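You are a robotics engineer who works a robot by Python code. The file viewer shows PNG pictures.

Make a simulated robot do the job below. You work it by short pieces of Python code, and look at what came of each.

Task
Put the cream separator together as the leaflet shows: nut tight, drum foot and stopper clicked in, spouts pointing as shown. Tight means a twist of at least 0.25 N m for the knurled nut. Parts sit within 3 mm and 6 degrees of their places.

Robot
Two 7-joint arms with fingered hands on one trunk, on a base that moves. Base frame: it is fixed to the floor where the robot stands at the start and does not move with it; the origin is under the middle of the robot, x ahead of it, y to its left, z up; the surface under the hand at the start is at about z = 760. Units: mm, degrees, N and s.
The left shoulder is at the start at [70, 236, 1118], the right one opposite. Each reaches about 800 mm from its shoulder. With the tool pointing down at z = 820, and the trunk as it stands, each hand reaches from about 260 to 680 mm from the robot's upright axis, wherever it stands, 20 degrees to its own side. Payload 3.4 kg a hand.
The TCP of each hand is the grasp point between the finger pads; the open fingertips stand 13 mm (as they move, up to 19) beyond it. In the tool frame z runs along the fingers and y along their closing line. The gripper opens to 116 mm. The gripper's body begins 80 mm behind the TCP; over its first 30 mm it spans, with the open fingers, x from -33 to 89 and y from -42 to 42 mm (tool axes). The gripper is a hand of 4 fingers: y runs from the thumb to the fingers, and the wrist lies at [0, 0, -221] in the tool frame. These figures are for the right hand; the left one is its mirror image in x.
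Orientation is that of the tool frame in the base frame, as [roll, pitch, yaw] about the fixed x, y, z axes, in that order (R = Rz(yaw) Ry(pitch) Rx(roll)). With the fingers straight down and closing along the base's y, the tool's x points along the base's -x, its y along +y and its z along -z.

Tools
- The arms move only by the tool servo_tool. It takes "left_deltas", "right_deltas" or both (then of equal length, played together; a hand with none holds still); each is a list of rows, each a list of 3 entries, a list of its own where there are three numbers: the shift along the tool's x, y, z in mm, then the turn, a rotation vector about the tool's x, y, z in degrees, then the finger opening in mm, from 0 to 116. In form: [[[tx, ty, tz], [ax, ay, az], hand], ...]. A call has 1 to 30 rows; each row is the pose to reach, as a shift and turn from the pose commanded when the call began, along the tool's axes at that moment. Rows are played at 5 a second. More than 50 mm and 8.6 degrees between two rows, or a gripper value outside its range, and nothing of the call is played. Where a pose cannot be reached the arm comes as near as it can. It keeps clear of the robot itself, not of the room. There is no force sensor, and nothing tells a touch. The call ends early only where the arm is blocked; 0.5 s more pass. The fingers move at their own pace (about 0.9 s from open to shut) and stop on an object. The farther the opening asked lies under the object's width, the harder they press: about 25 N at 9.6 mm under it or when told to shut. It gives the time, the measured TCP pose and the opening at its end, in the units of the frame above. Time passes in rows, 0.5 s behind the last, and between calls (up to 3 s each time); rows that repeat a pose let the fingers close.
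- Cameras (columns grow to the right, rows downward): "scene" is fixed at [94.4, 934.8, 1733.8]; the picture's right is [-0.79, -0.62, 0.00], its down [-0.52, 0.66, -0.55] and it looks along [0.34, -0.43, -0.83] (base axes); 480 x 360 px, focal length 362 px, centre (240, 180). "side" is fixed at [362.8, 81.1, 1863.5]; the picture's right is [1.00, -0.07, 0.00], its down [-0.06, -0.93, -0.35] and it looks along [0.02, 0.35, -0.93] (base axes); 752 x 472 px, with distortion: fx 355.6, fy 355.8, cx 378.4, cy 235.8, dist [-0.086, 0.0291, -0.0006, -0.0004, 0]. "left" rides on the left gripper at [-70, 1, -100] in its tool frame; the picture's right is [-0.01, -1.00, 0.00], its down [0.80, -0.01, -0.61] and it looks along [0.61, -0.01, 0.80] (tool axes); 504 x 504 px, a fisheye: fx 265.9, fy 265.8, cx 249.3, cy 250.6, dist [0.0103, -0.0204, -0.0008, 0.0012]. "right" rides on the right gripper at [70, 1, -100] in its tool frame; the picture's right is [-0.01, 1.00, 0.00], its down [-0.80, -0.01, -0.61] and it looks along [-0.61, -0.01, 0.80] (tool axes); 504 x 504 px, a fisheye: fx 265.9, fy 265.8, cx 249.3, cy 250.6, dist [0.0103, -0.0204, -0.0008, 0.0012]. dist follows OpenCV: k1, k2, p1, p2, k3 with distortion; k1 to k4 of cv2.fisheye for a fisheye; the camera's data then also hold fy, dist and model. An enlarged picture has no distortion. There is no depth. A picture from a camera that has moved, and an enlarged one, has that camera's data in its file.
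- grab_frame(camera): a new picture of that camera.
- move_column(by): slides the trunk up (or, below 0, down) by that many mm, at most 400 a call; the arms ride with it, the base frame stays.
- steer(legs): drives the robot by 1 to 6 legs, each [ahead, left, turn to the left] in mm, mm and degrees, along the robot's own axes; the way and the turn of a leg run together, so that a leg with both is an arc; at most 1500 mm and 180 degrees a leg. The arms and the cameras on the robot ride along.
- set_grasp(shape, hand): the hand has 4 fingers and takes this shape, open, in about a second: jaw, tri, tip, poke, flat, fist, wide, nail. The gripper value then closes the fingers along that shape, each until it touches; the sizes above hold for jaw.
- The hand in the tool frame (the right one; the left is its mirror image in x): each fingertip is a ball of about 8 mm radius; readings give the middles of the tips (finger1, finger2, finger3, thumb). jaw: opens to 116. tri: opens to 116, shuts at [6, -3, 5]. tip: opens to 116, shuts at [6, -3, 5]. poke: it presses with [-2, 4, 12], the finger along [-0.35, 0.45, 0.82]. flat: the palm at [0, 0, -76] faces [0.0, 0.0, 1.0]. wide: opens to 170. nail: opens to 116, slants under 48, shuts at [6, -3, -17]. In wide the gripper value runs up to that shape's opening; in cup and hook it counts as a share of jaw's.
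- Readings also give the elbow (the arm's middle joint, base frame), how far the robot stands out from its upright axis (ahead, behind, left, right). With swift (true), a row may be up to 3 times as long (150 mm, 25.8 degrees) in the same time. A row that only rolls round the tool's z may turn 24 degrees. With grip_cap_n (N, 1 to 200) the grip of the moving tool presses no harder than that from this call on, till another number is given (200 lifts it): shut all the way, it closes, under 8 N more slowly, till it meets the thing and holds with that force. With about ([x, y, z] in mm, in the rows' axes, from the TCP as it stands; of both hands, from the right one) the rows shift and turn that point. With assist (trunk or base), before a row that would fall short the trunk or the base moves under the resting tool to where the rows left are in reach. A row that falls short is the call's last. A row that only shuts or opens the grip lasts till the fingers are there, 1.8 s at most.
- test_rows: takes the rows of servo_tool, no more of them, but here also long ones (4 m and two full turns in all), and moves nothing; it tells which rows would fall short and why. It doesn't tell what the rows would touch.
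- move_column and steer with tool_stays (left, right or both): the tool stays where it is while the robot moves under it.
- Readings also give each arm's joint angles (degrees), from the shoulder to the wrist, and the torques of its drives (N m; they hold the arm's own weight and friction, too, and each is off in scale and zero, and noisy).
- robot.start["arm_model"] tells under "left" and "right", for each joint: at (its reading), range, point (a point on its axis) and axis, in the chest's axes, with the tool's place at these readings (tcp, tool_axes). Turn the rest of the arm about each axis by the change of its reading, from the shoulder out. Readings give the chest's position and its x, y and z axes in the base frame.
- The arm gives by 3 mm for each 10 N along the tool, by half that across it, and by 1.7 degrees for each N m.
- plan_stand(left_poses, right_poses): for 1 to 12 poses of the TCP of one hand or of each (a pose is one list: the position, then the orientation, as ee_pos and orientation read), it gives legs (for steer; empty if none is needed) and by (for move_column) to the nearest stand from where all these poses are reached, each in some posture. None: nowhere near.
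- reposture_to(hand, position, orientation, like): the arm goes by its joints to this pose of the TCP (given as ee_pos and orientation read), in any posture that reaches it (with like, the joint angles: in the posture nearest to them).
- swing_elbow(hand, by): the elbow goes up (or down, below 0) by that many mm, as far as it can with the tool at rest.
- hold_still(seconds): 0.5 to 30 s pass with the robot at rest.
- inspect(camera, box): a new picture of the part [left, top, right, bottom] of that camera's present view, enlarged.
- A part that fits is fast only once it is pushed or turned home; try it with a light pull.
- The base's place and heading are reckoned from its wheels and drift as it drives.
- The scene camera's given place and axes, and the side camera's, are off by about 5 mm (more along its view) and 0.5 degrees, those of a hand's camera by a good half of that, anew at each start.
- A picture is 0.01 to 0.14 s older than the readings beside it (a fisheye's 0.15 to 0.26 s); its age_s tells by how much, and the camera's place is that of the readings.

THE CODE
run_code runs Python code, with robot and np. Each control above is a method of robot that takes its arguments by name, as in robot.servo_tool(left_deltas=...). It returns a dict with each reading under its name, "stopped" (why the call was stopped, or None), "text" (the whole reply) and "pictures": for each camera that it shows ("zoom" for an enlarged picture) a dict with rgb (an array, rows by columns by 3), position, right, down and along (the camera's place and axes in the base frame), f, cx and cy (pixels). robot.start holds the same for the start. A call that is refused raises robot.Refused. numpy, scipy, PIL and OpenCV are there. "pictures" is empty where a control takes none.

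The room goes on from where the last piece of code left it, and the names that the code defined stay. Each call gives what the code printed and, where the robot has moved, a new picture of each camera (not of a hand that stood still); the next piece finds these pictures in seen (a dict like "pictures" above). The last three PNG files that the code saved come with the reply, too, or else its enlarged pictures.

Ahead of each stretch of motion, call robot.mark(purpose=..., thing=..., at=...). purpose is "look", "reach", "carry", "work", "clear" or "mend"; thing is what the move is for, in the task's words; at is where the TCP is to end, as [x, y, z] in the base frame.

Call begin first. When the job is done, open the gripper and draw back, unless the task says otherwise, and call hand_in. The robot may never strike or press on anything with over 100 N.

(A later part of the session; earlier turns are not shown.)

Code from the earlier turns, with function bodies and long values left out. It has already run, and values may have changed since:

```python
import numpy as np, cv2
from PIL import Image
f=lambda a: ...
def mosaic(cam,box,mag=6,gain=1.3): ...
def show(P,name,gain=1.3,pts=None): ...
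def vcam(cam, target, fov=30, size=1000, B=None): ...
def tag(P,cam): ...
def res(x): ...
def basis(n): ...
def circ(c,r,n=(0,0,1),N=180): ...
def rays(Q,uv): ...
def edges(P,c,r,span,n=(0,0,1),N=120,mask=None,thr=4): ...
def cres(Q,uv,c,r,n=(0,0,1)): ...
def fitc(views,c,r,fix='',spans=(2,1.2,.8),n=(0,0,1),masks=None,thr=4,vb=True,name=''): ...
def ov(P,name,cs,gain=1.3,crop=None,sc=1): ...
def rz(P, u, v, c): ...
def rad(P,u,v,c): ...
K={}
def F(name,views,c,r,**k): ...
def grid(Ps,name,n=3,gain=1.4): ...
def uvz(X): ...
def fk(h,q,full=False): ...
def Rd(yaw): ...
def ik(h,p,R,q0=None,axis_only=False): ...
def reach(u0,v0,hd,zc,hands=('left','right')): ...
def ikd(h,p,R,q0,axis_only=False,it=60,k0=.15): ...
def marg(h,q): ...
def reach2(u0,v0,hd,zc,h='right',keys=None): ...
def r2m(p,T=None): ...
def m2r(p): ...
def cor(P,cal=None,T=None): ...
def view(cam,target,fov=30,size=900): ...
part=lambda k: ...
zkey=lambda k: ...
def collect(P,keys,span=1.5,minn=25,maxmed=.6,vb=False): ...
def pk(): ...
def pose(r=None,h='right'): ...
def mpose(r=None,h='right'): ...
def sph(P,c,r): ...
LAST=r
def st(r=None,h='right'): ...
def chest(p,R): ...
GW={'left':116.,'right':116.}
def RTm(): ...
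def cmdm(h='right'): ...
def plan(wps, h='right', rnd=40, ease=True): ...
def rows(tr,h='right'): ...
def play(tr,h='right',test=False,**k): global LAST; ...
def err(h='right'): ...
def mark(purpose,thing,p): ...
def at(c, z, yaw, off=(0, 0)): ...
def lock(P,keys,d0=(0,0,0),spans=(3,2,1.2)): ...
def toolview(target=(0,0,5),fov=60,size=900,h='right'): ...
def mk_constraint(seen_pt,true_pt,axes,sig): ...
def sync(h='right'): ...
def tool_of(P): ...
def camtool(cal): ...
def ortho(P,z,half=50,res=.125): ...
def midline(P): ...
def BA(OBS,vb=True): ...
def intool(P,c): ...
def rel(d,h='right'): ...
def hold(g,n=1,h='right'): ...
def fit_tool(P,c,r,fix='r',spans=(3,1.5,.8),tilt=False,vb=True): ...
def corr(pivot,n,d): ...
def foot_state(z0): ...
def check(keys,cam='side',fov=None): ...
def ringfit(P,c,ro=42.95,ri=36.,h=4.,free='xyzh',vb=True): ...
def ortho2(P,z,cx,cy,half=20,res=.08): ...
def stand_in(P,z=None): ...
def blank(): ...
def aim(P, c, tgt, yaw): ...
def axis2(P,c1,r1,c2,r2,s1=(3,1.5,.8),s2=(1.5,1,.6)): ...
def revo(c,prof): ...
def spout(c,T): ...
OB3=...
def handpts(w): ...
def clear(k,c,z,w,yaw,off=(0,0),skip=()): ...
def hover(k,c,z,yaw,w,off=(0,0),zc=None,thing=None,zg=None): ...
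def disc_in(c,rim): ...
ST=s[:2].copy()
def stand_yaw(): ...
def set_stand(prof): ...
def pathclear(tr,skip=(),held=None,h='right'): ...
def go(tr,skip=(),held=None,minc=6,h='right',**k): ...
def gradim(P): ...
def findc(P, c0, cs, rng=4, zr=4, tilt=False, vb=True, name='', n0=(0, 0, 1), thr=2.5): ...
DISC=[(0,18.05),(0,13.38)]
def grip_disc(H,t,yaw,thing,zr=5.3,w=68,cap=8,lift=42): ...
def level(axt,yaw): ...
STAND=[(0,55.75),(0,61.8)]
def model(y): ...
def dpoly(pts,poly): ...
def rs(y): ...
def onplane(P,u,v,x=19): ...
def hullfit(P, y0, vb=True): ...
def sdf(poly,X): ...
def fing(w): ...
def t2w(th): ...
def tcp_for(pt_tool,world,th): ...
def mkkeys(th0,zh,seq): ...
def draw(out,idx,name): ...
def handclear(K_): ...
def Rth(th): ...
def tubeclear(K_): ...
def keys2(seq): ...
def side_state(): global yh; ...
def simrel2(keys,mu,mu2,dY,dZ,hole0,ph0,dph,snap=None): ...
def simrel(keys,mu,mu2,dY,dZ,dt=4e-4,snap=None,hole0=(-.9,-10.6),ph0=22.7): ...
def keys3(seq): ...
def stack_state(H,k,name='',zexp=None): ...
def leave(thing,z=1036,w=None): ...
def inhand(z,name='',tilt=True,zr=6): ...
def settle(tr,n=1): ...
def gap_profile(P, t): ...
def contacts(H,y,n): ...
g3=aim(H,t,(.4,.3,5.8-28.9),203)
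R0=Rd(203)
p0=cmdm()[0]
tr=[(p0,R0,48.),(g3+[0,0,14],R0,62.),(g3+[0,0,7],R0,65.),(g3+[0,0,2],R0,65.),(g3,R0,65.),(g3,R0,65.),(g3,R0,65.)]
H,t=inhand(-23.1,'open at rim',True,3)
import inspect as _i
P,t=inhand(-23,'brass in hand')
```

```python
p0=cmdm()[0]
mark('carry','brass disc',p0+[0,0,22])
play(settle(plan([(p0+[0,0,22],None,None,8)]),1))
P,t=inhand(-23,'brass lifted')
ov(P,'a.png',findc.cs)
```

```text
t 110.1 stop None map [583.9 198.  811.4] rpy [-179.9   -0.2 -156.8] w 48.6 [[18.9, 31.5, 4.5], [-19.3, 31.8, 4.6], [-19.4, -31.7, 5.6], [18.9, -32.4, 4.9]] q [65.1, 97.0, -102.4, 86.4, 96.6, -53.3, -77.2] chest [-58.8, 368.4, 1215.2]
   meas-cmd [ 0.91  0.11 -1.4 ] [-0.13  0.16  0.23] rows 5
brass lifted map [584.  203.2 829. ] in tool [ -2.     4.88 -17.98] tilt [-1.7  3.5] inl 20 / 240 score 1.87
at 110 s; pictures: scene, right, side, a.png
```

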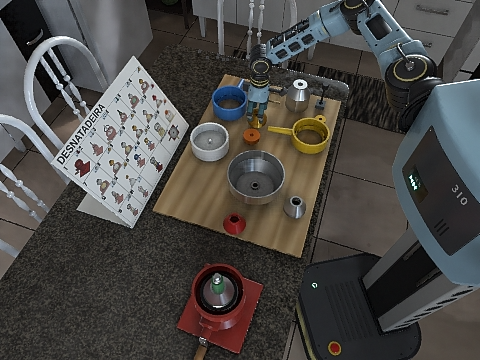

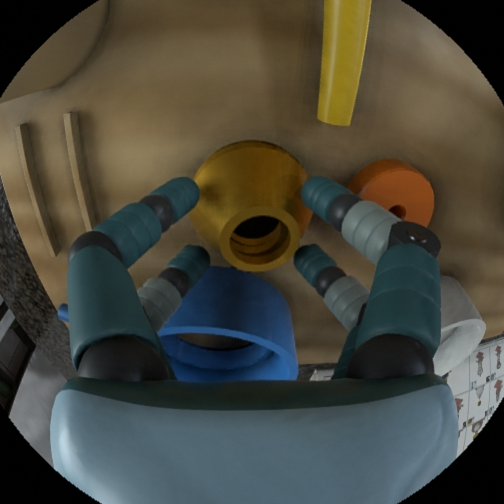

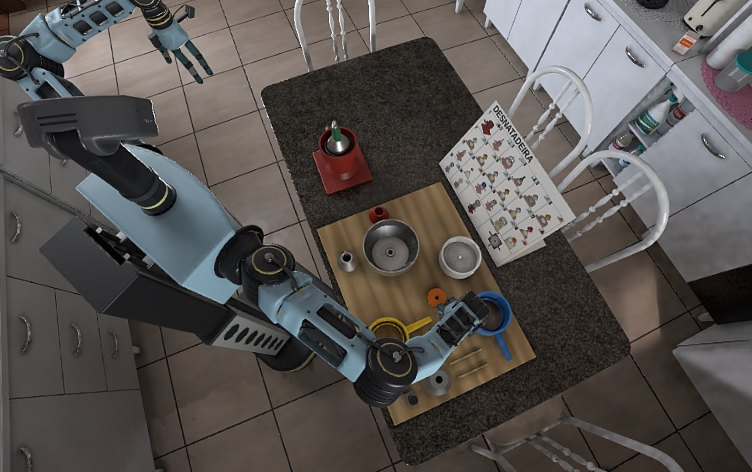

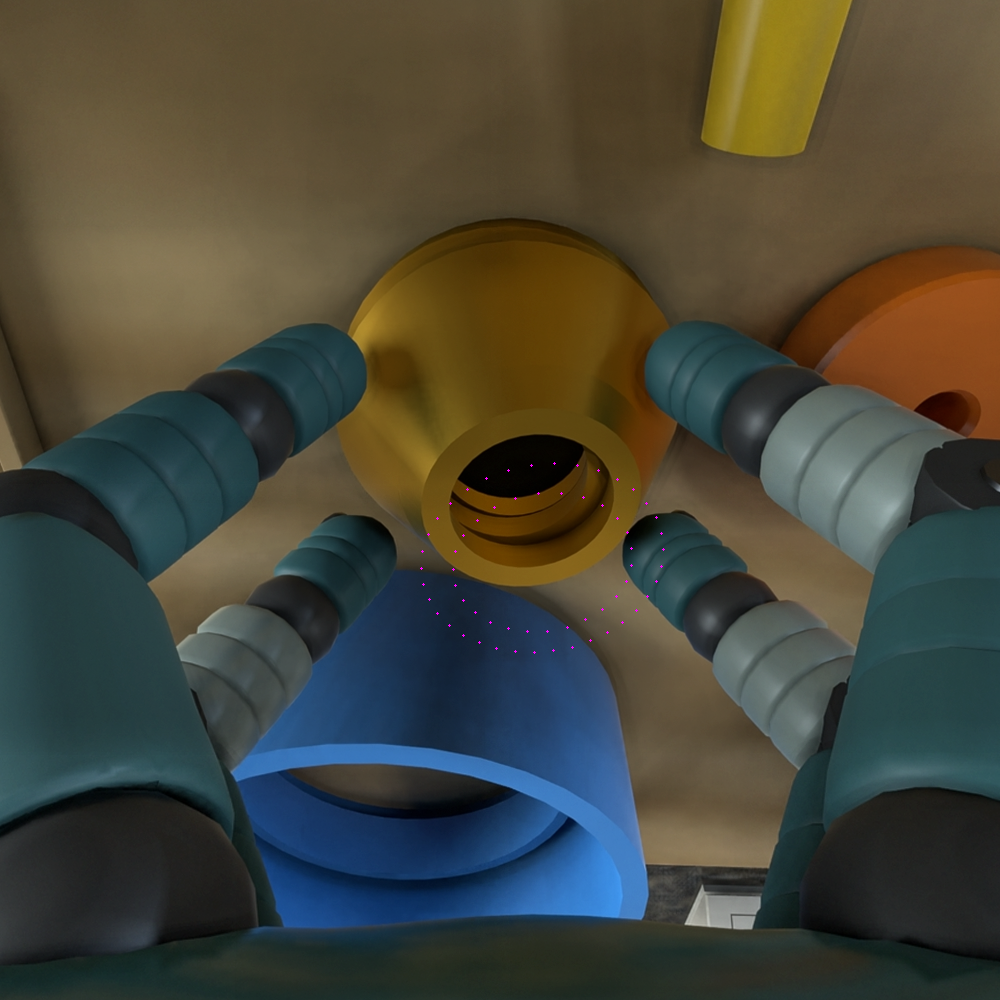

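```python
P=toolview((0,0,0),70,1000);p,R=tool_of(P)
t=findc(P,p+R@[.4,2,-3],DISC,name='brass askew',tilt=True,zr=5,rng=5)
print('axis in tool',np.degrees(R.T@np.r_[t[3:],1]).round(1))
ov(P,'a.png',findc.cs)
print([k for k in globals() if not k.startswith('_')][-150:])
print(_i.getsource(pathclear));print(OB3.keys());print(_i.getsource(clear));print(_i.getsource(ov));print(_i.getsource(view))
```

```text
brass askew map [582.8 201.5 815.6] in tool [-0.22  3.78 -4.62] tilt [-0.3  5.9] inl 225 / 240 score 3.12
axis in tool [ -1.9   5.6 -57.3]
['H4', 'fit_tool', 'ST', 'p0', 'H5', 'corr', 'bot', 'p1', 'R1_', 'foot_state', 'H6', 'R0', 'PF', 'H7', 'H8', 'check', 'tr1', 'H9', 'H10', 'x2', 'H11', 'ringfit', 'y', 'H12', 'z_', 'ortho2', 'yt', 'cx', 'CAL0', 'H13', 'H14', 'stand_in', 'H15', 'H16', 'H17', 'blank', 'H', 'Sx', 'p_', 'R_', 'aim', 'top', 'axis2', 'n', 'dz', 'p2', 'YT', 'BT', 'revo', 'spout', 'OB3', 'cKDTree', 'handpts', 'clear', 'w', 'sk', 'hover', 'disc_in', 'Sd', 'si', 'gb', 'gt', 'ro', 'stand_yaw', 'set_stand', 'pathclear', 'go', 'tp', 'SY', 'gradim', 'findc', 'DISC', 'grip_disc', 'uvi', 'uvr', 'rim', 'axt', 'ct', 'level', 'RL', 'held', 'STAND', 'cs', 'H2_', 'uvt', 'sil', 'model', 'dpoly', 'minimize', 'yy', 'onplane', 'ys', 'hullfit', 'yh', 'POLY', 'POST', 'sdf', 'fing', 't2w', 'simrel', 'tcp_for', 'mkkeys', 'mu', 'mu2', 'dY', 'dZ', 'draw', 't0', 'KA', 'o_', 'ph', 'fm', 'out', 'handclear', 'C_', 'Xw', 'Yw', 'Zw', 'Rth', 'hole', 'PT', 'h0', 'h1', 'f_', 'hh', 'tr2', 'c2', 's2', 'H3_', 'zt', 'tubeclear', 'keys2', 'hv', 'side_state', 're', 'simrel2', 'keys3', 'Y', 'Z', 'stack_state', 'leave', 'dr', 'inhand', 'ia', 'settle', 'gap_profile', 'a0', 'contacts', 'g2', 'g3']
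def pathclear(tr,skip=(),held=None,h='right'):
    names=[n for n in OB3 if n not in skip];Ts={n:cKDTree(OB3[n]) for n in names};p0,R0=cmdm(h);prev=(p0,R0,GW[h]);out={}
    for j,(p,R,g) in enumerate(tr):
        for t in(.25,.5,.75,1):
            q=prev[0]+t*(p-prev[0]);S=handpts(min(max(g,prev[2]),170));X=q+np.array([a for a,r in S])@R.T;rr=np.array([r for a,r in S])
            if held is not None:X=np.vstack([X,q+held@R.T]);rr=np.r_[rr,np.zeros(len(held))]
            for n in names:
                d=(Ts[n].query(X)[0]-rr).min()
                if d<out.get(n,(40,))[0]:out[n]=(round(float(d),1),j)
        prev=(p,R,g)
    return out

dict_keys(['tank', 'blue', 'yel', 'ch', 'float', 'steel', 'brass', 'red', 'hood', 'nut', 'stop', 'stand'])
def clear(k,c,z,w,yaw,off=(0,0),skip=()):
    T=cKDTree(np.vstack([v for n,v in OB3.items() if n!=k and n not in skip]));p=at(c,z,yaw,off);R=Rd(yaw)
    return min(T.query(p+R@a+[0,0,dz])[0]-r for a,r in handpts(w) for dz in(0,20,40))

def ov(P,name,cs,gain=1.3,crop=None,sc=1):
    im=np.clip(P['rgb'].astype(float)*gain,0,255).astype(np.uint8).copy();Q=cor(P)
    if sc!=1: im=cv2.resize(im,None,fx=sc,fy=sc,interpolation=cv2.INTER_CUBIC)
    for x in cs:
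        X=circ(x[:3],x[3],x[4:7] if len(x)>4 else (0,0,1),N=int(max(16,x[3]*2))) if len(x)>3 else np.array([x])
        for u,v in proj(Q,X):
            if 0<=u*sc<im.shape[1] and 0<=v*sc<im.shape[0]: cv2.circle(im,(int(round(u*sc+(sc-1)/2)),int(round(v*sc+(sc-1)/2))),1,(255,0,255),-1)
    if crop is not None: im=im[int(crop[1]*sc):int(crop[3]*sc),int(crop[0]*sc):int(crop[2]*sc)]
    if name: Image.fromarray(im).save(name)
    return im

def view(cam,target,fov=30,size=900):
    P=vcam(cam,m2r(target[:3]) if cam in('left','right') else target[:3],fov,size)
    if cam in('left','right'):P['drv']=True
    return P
at 110 s; pictures: a.png
```

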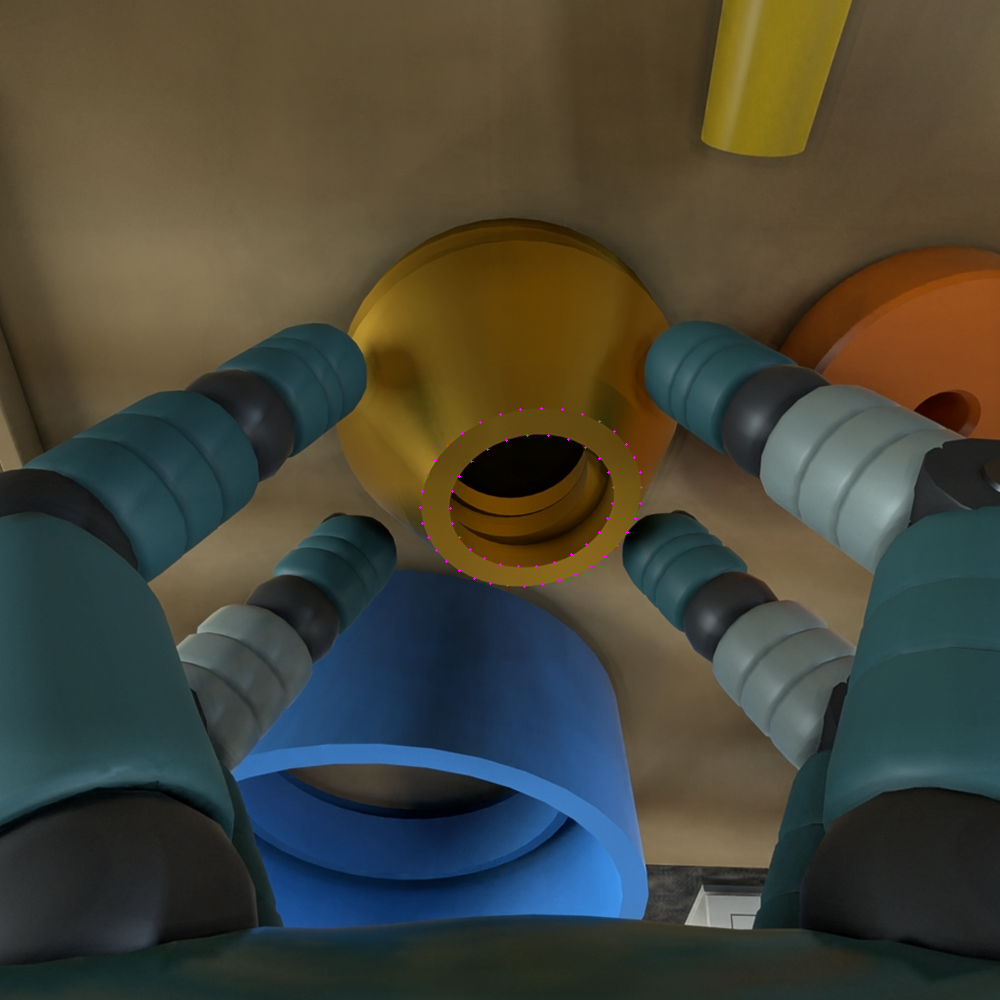

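```python
g4=np.array([583.0,197.9,786.7])
mark('mend','brass disc',g4)
tr=plan([(np.r_[g4[:2],797.5],None,50,7)],ease=False)
tr=settle(tr,1)+[(tr[-1][0],tr[-1][1],66)]+[(np.r_[g4[:2],z],tr[-1][1],66) for z in (792,788,786.7,786.7)]
play(tr)
P,t=inhand(-27,'brass level?')
ov(P,'a.png',findc.cs)
```

```text
t 112.3 stop None map [583.7 198.9 786.8] rpy [ 180.    -0.3 -156.8] w 65.9 [[19.6, 40.7, 5.0], [-19.2, 40.9, 4.0], [-19.1, -41.0, 5.5], [18.9, -40.8, 4.9]] q [62.9, 93.5, -104.6, 82.9, 98.6, -49.1, -78.2] chest [-58.7, 368.4, 1215.2]
   meas-cmd [0.66 1.02 0.13] [-0.08  0.3   0.23] rows 9
brass level? map [582.9 199.9 809.9] in tool [  0.36   0.97 -24.32] tilt [-0.1  0.2] inl 233 / 240 score 3.81
at 112 s; pictures: scene, right, side, a.png
```

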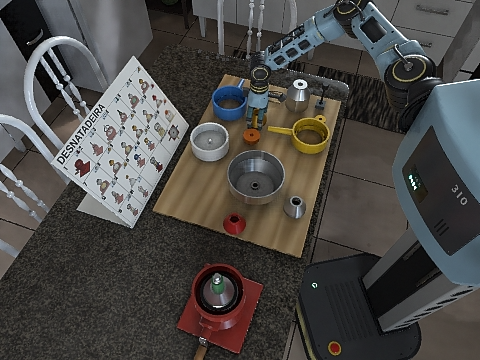

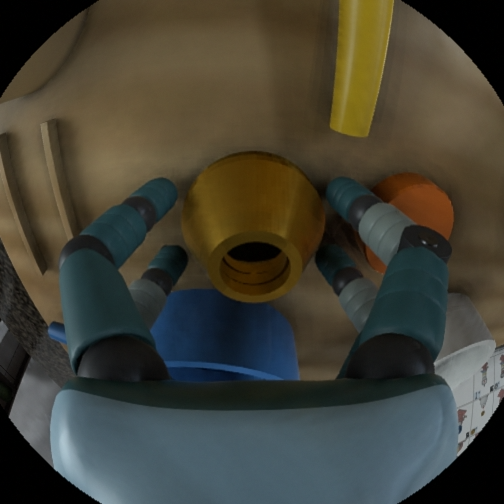

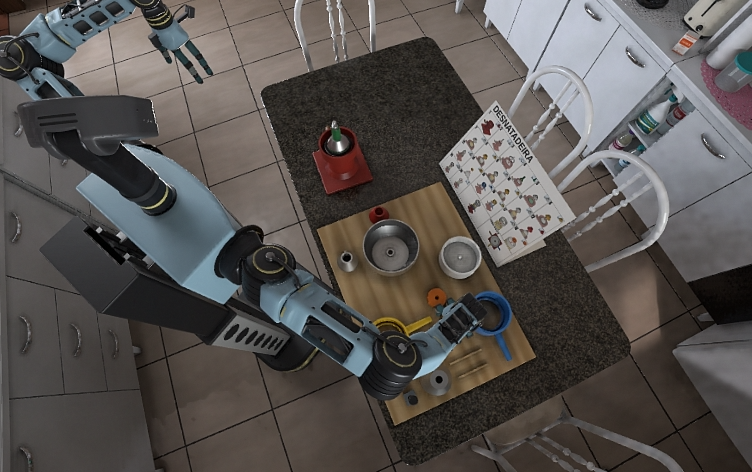

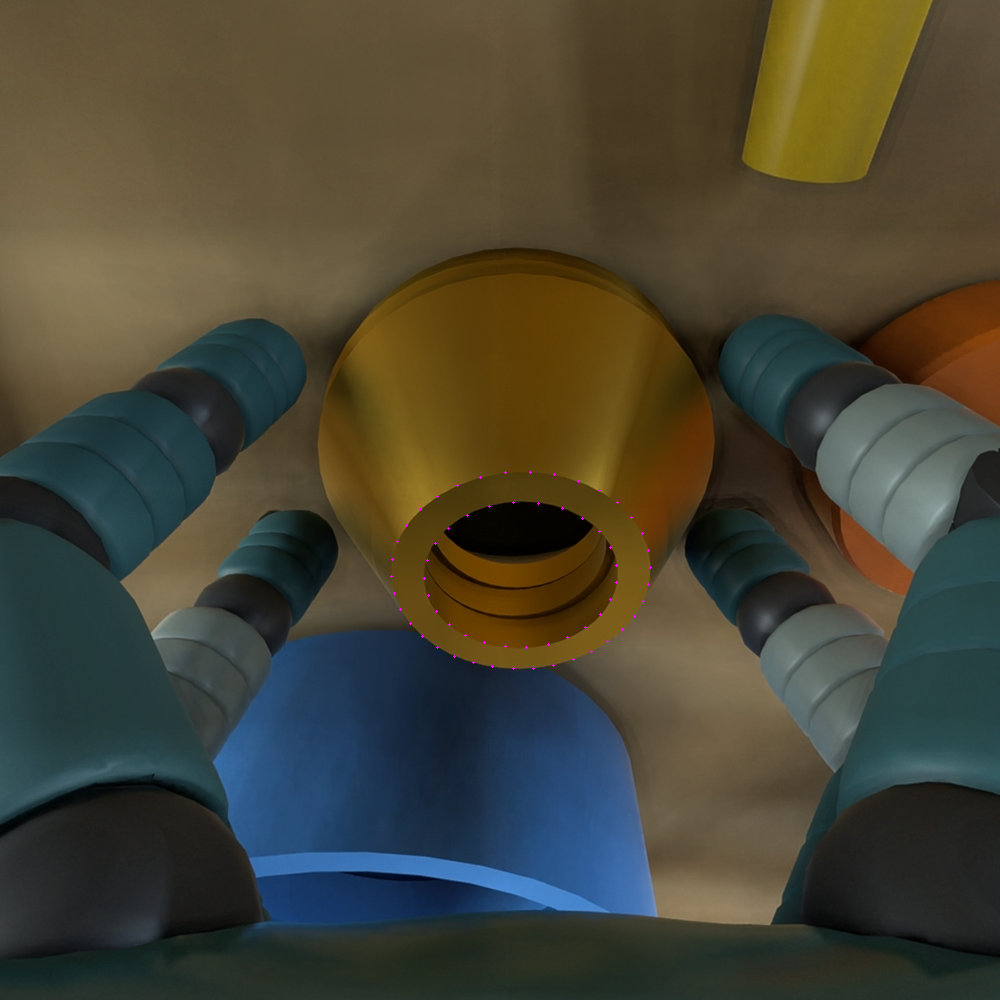

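```python
P,t=inhand(-25,'brass again')
print(LAST['text'][:1500])
Z=toolview((19,-38,5),18,700);Z2=toolview((-19,40,5),18,700)
Image.fromarray(np.clip(np.hstack([Z['rgb'],Z2['rgb']])*1.7,0,255).astype(np.uint8)).save('a.png')
```

```text
brass again map [582.9 199.9 809.9] in tool [  0.33   0.97 -24.29] tilt [-0.1  0.2] inl 236 / 240 score 3.80
time_s: 112.3
left_ee_pos: [-118.7, 906.1, 1141.3]
left_orientation: [179.9, -0.1, -130.4]
left_grip_width: 116.0
left_shape: jaw
left_fingertips: [[-18.7, 66.2, 4.9], [18.6, 65.5, 5.6], [19.6, -65.8, 5.0], [-19.3, -66.0, 5.5]]
left_joint angles: [3.8, 106.5, 13.8, 112.1, 112.3, -99.5, 115.5]
left_joint torques: [6.41, 10.77, 4.51, -2.01, -0.1, 0.17, -0.01]
left_elbow: [-381.2, 758.9, 1303.7]
right_ee_pos: [582.6, 210.3, 786.2]
right_orientation: [179.9, -0.3, -156.2]
right_grip_width: 65.9
right_shape: tri
right_fingertips: [[19.6, 40.7, 5.0], [-19.2, 40.9, 4.0], [-19.1, -41.0, 5.5], [18.9, -40.8, 4.9]]
right_joint angles: [62.9, 93.5, -104.6, 82.9, 98.6, -49.1, -78.2]
right_joint torques: [3.15, 4.51, 5.18, -1.05, -0.04, 0.08, -0.08]
right_elbow: [375.6, 94.5, 1202.9]
right joints allow a turn about the tool's z of: [250.0, -90.0]
trunk travel left (down, up): [-723.0, 217.0]
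robot x, y, heading: [-61.4, 368.3, 49.7]
stands out: [470.0, 263.0, 567.0, 666.0]
chest position: [-58.7, 368.4, 1215.2]
chest axes: [[0.6468, 0.7626, -0.0014], [-0.7626, 0.6468, 0.0005], [0.0013, 0.0008, 1.0]]
at 112 s; pictures: a.png
```

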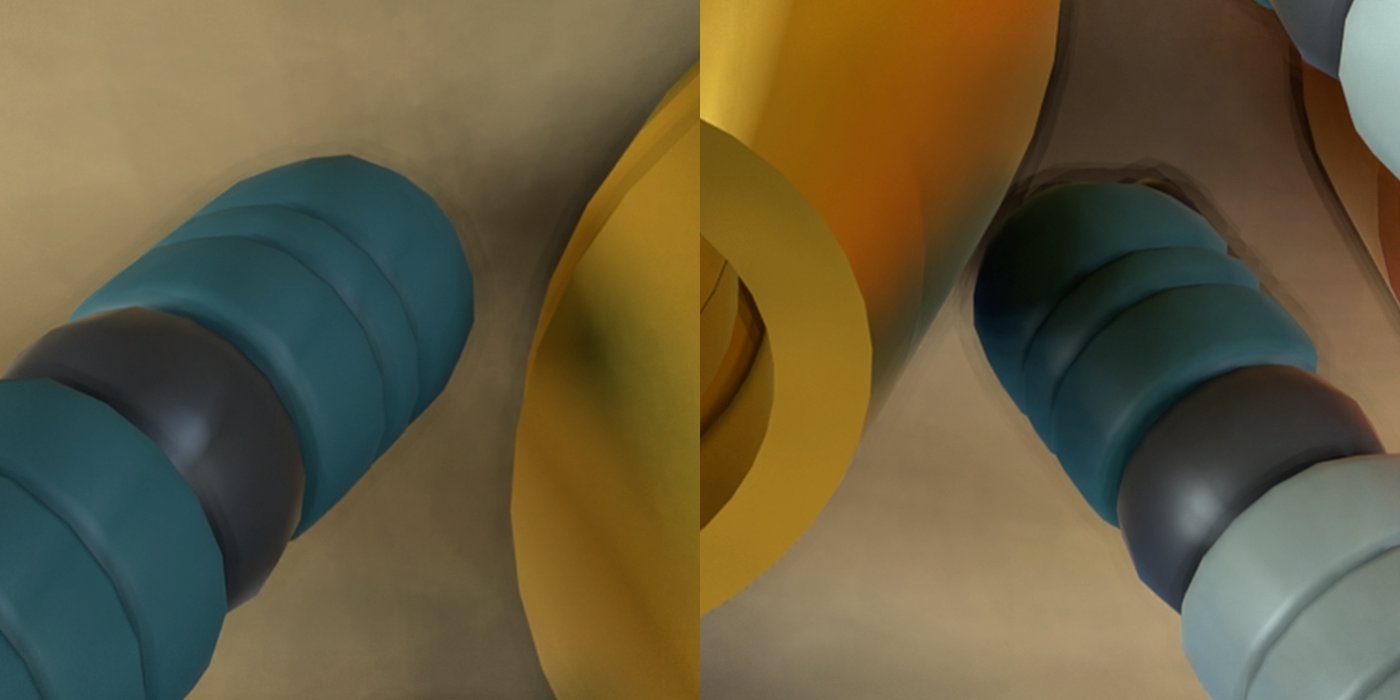

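```python
g5=rel([0,0.5,2.7])
mark('reach','brass disc',g5)
play(settle(plan([(g5,None,None,3)]),1))
P,t=inhand(-27,'before closing')
zr_=intool(P,t)[2]+28.9;print('rim z',zr_)
if 0.8<zr_<3.0:
    play(hold(54,3),grip_cap_n=4)
    P,t=inhand(-27,'closed')
ov(P,'a.png',findc.cs)
```

```text
t 112.9 stop None map [584.3 199.5 784.2] rpy [-179.9   -0.3 -156.8] w 65.9 [[19.6, 40.7, 5.0], [-19.2, 40.9, 4.0], [-19.1, -41.0, 5.5], [18.9, -40.8, 4.9]] q [62.6, 93.1, -104.8, 82.7, 98.7, -48.6, -78.0] chest [-58.7, 368.4, 1215.2]
   meas-cmd [1.46 1.15 0.23] [-0.17  0.26  0.23] rows 2
before closing map [582.3 200.3 809.9] in tool [  0.07   0.59 -27.18] tilt [-0.1  0.2] inl 239 / 240 score 3.78
rim z 1.7170709961129553
t 114.6 stop None map [584.2 199.5 784.2] rpy [-179.9   -0.2 -156.8] w 54.3 [[18.8, 35.1, 3.8], [-19.4, 34.8, 5.1], [-18.6, -36.9, 5.3], [18.8, -35.0, 4.0]] q [62.6, 93.1, -104.9, 82.8, 98.6, -48.6, -78.0] chest [-58.9, 368.4, 1215.2]
   meas-cmd [1.36 1.16 0.23] [-0.13  0.16  0.23] rows 3
closed map [582.8 199.6 811.8] in tool [ -0.18  -0.23 -29.15] tilt [-0.2  0.2] inl 233 / 240 score 3.88
at 115 s; pictures: scene, right, side, a.png
```

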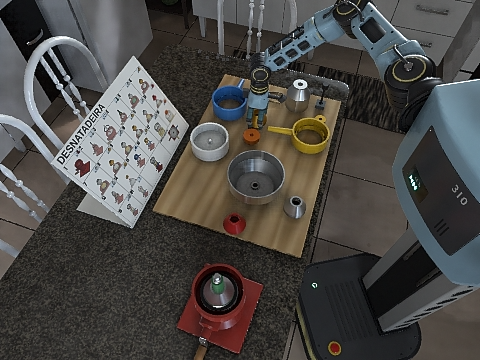

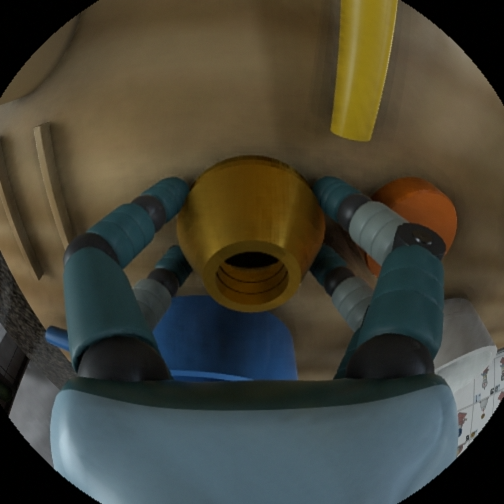

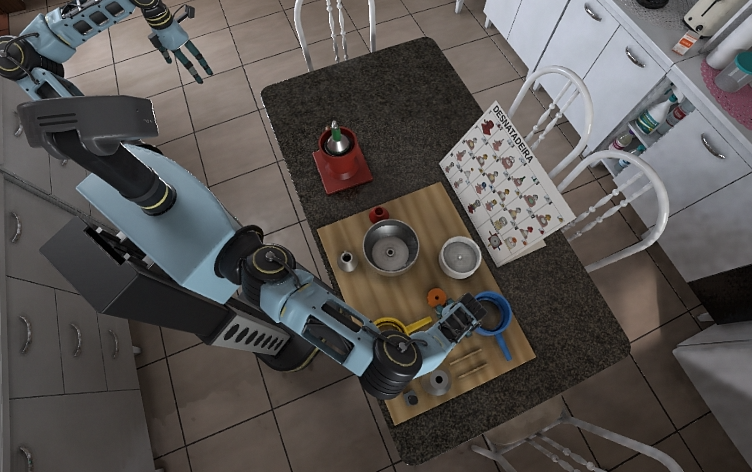

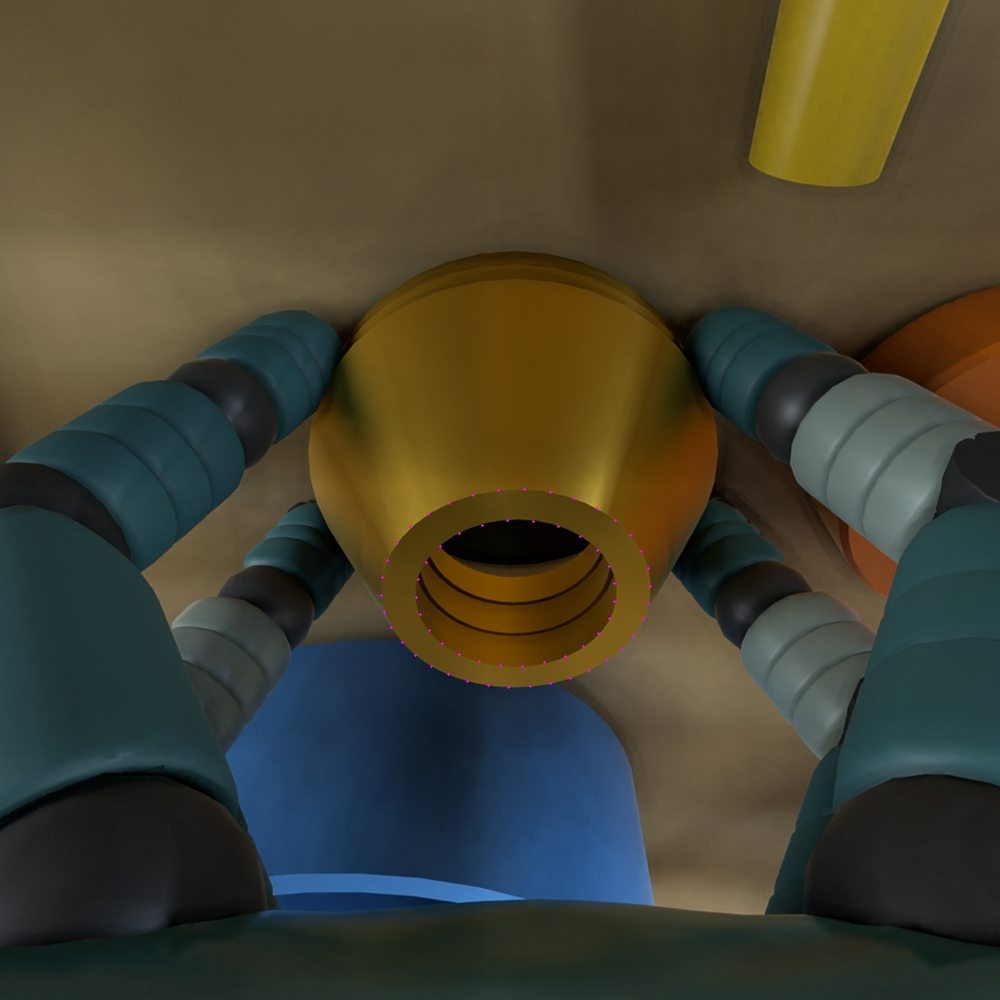

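```python
Z=toolview((-6,0,-22),24,800);Z2=toolview((30,0,5),24,800)
Image.fromarray(np.clip(np.hstack([Z['rgb'],Z2['rgb']])*1.7,0,255).astype(np.uint8)).save('a.png')
```

```text
at 115 s; pictures: a.png
```

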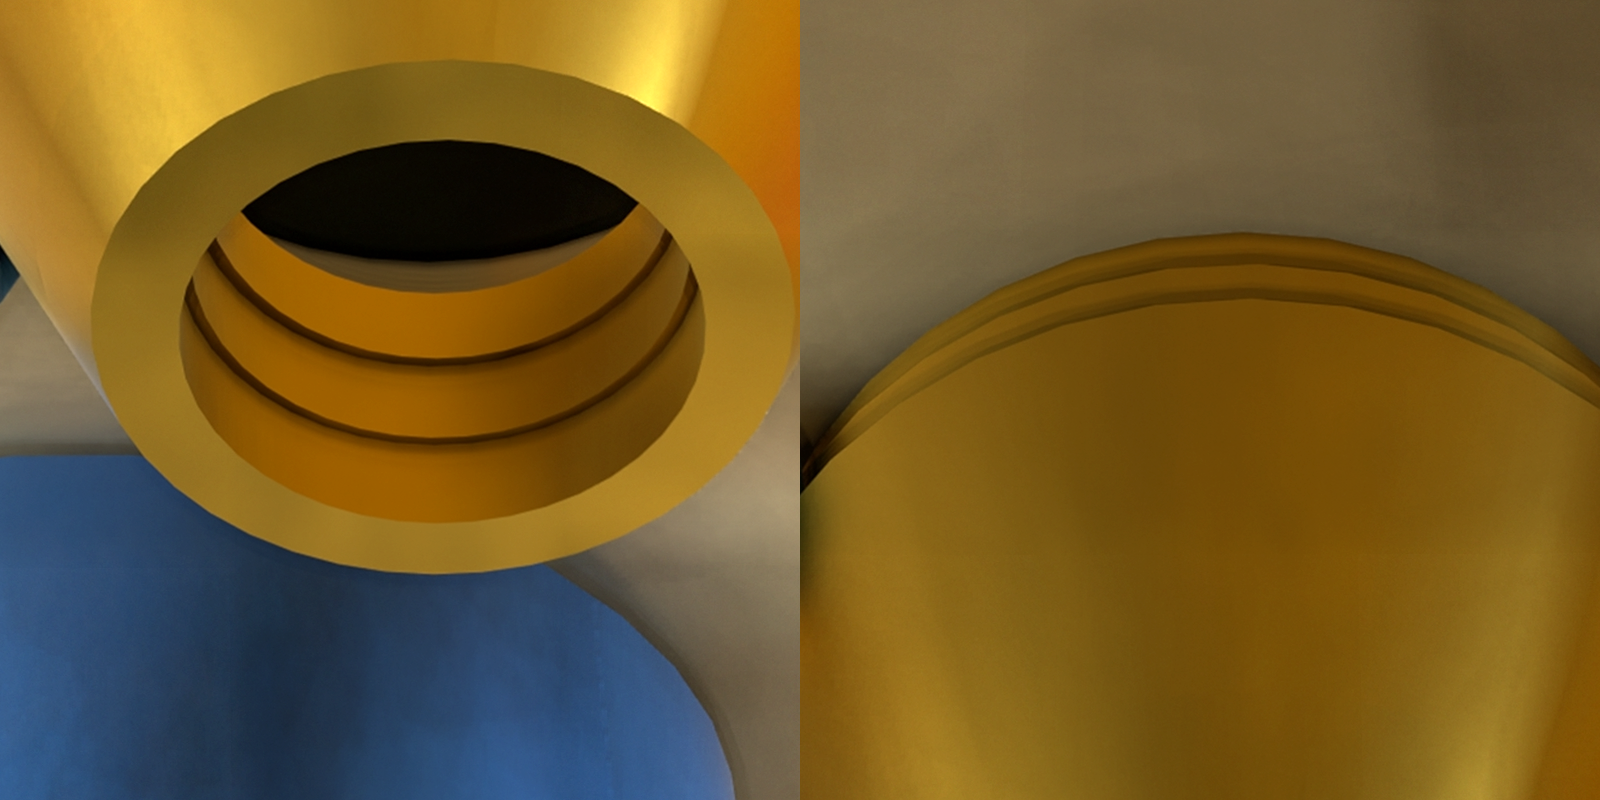

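```python
p0=cmdm()[0]
mark('carry','brass disc',p0+[0,0,24])
play(settle(plan([(p0+[0,0,24],None,None,8)]),1))
P,t=inhand(-27,'brass lifted',zr=8)
ov(P,'a.png',findc.cs);gap_profile(P,t)
```

```text
t 116.3 stop None map [583.8 198.3 807.2] rpy [ 180.    -0.3 -156.8] w 53.8 [[18.8, 35.1, 3.8], [-18.9, 34.2, 3.5], [-18.6, -36.9, 5.3], [18.8, -35.0, 4.0]] q [63.8, 96.3, -102.1, 85.9, 97.0, -52.5, -77.3] chest [-58.7, 368.4, 1215.2]
   meas-cmd [ 1.04 -0.02 -0.76] [-0.08  0.3   0.23] rows 5
brass lifted map [584.1 197.9 834.9] in tool [ -0.26  -0.53 -28.66] tilt [0.5 0.3] inl 217 / 240 score 3.67
bore gaps at [ -6.5 -15.9]
at 116 s; pictures: scene, right, side, a.png
```

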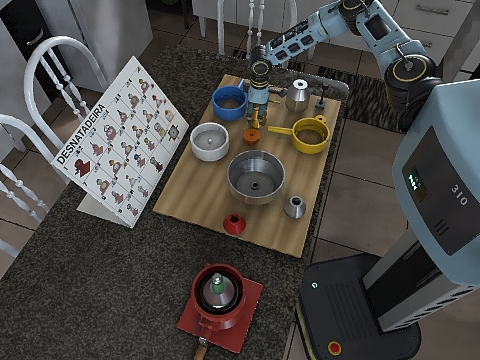

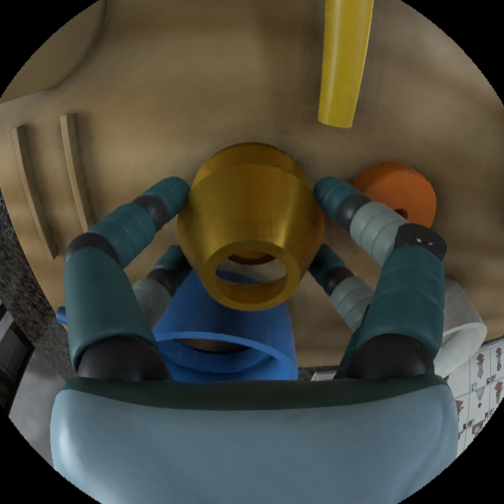

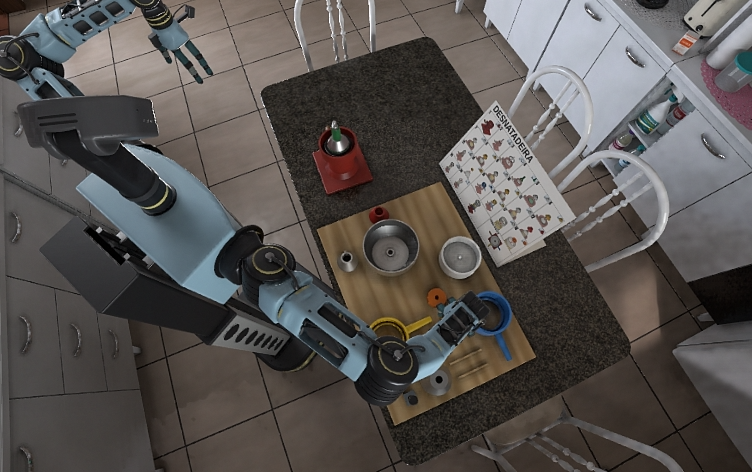

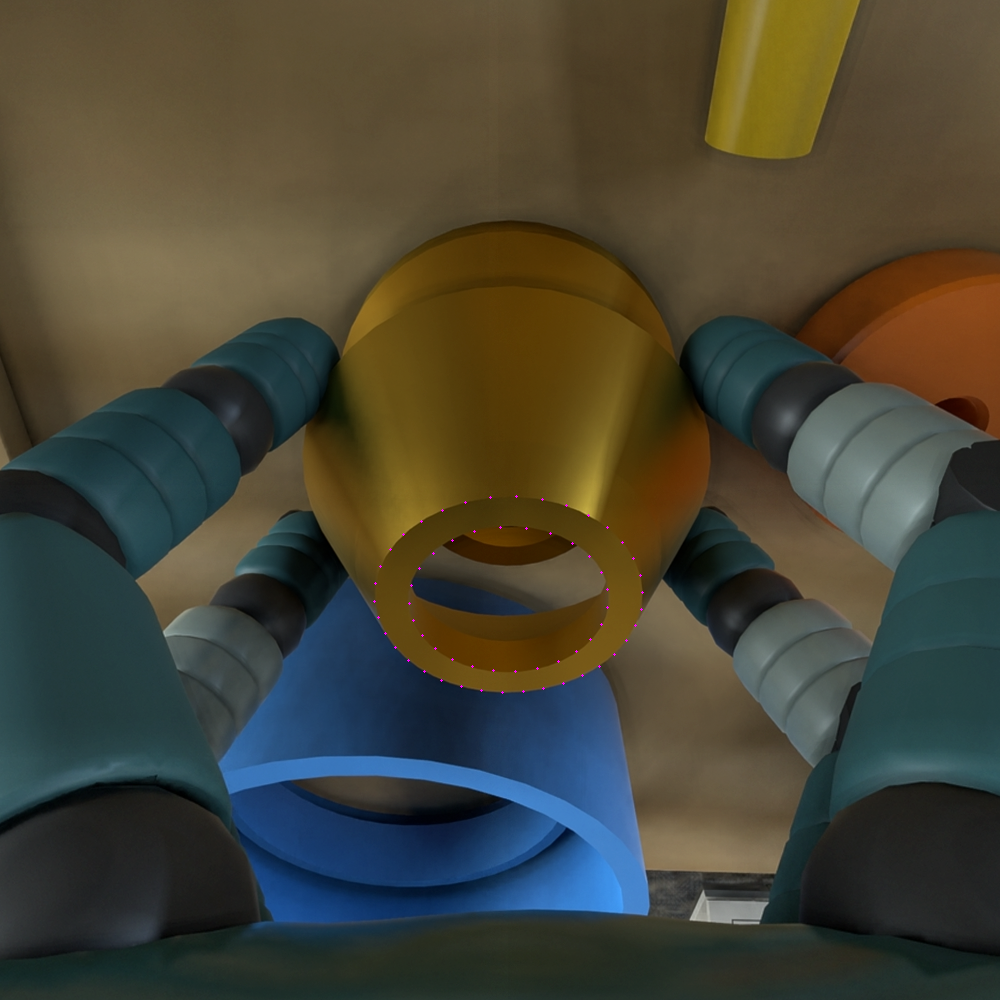

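```python
print(ST,K['stand_o'],STAND,DISC)
def discpts(zt=-28.7):
    a=np.linspace(0,2*np.pi,24,endpoint=False)
    return np.vstack([np.c_[r*np.cos(a),r*np.sin(a),np.full(24,z)] for z,r in((zt,18),(zt+28.9,34))])
p0=cmdm()[0];hv=np.r_[ST[:2],1034]
mark('carry','brass disc',np.r_[ST[:2],950])
tr=plan([(p0+[0,0,55],None,None,28),(np.r_[ST[:2]+(p0[:2]-ST[:2])*.2,1040],196,None,44),(hv,195,None,30)],rnd=50)
go(settle(tr,2),skip=('brass',),held=discpts())
P,t=inhand(-28.7,'disc')
H=toolview((0,0,100),70,1100);s=findc(H,K['stand_o'],STAND,rng=6,name='stand')
ov(H,'a.png',findc.cs)
```

```text
[280.81094122 772.9217396 ] [280.81094122 772.9217396  908.2395801   61.80849157] [(0, 55.75), (0, 61.8)] [(0, 18.05), (0, 13.38)]
clearance {'blue': (18.5, 0), 'yel': (21.5, 0), 'float': (22.3, 0), 'stand': (15.3, 18)}
t 121.7 stop None map [ 281.4  773.3 1033.7] rpy [ 179.7    0.  -165. ] w 53.8 [[18.8, 35.1, 3.8], [-18.9, 34.2, 3.5], [-18.6, -36.9, 5.3], [18.8, -35.0, 4.0]] q [90.0, 5.0, -81.7, 63.3, 86.1, -97.0, 2.2] chest [-59.9, 371.5, 1214.1]
   meas-cmd [ 0.63  0.34 -0.27] [0.34 0.08 0.03] rows 22
disc map [ 284.1  773.7 1060.1] in tool [ -1.6   -0.98 -28.71] tilt [ 3.4 -1.3] inl 233 / 240 score 3.62
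stand map [280.5 774.  907.8] in tool [  1.7   -0.28 123.61] tilt [0. 0.] inl 132 / 240 score 2.85
at 122 s; pictures: scene, right, side, a.png
```

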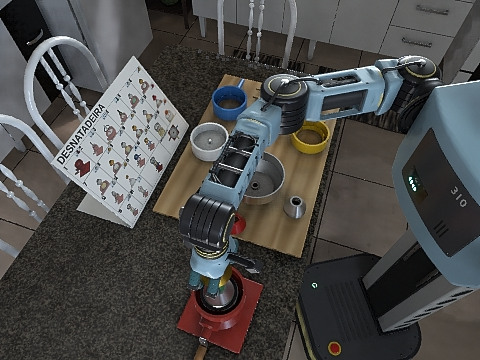

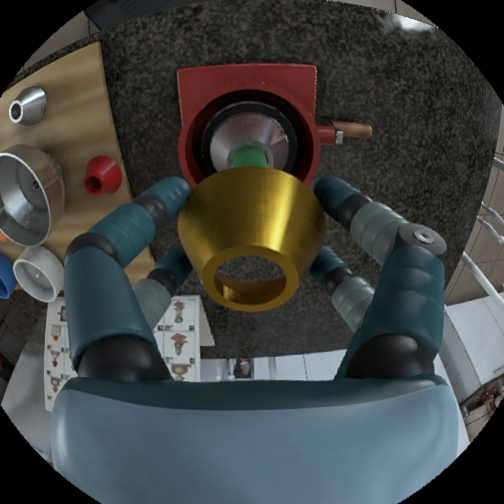

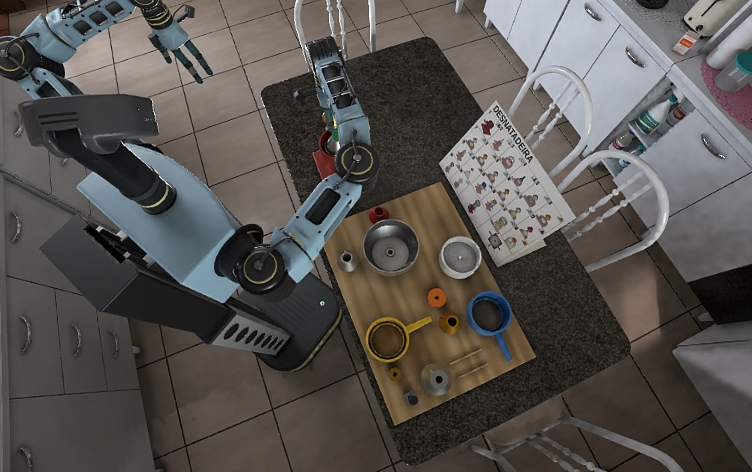

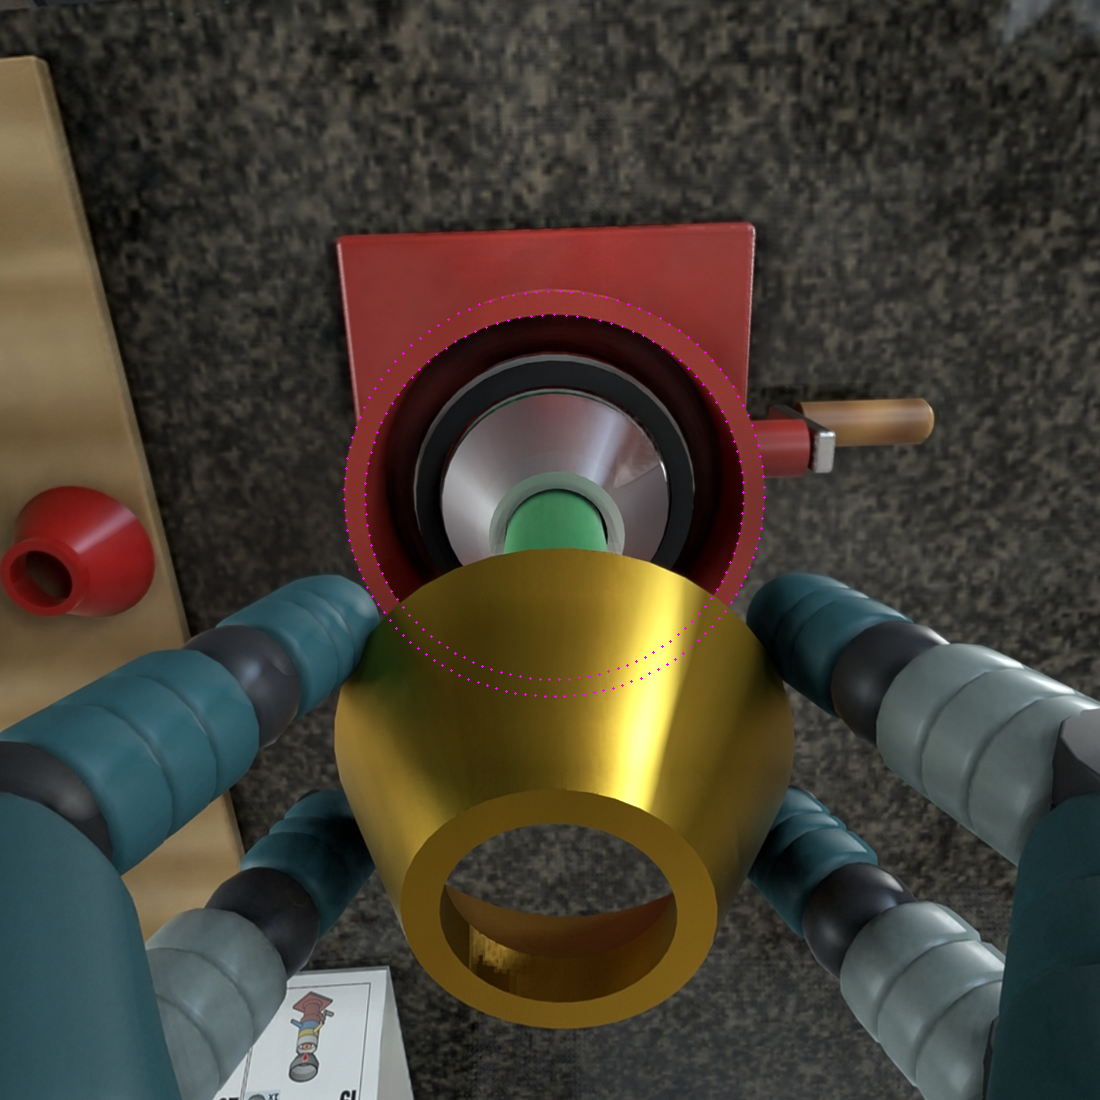

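```python
ringc=t[:3]-5*np.r_[t[3:],1]
d=s[:2]-ringc[:2];p0=cmdm()[0];print(d)
p1=np.r_[p0[:2]+d,968]
tr=plan([(np.r_[p1[:2],1015],None,None,20),(p1,None,None,22)],rnd=5)
play(settle(tr,2))
P,t=inhand(-28.7,'disc')
H=toolview((0,0,20),75,1100);s=findc(H,K['stand_o'],STAND,rng=6,name='stand')
pt=findc(P,np.r_[s[:2],s[2]+99.3],[(0,6)],rng=4,zr=2,name='post top')
Z=toolview((0,0,-30),30,900)
Image.fromarray(np.hstack([cv2.resize(ov(H,None,findc.cs+[np.r_[s[:3],55.75],np.r_[s[:3],61.8]]),(900,900)),ov(Z,None,findc.cs)])).save('a.png')
```

```text
[-3.26579768  0.19641364]
t 123.2 stop None map [277.7 772.4 966.5] rpy [-1.799e+02 -1.000e-01 -1.650e+02] w 53.8 [[18.8, 35.1, 3.8], [-18.9, 34.2, 3.5], [-18.6, -36.9, 5.3], [18.8, -35.0, 4.0]] q [84.8, 5.1, -86.4, 63.8, 84.0, -90.4, 2.7] chest [-58.7, 371.6, 1213.4]
   meas-cmd [ 0.12 -0.68 -1.47] [-0.08  0.08  0.03] rows 7
disc map [278.2 772.2 995.7] in tool [ -1.55  -1.02 -28.73] tilt [ 3.4 -1.1] inl 207 / 240 score 3.42
stand map [278.2 773.1 906.9] in tool [-1.95 -0.08 60.09] tilt [0. 0.] inl 116 / 240 score 2.81
post top map [ 275.5  772.5 1006.8] in tool [  1.01  -0.   -39.78] tilt [0. 0.] inl 48 / 120 score 3.81
at 123 s; pictures: scene, right, side, a.png
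```

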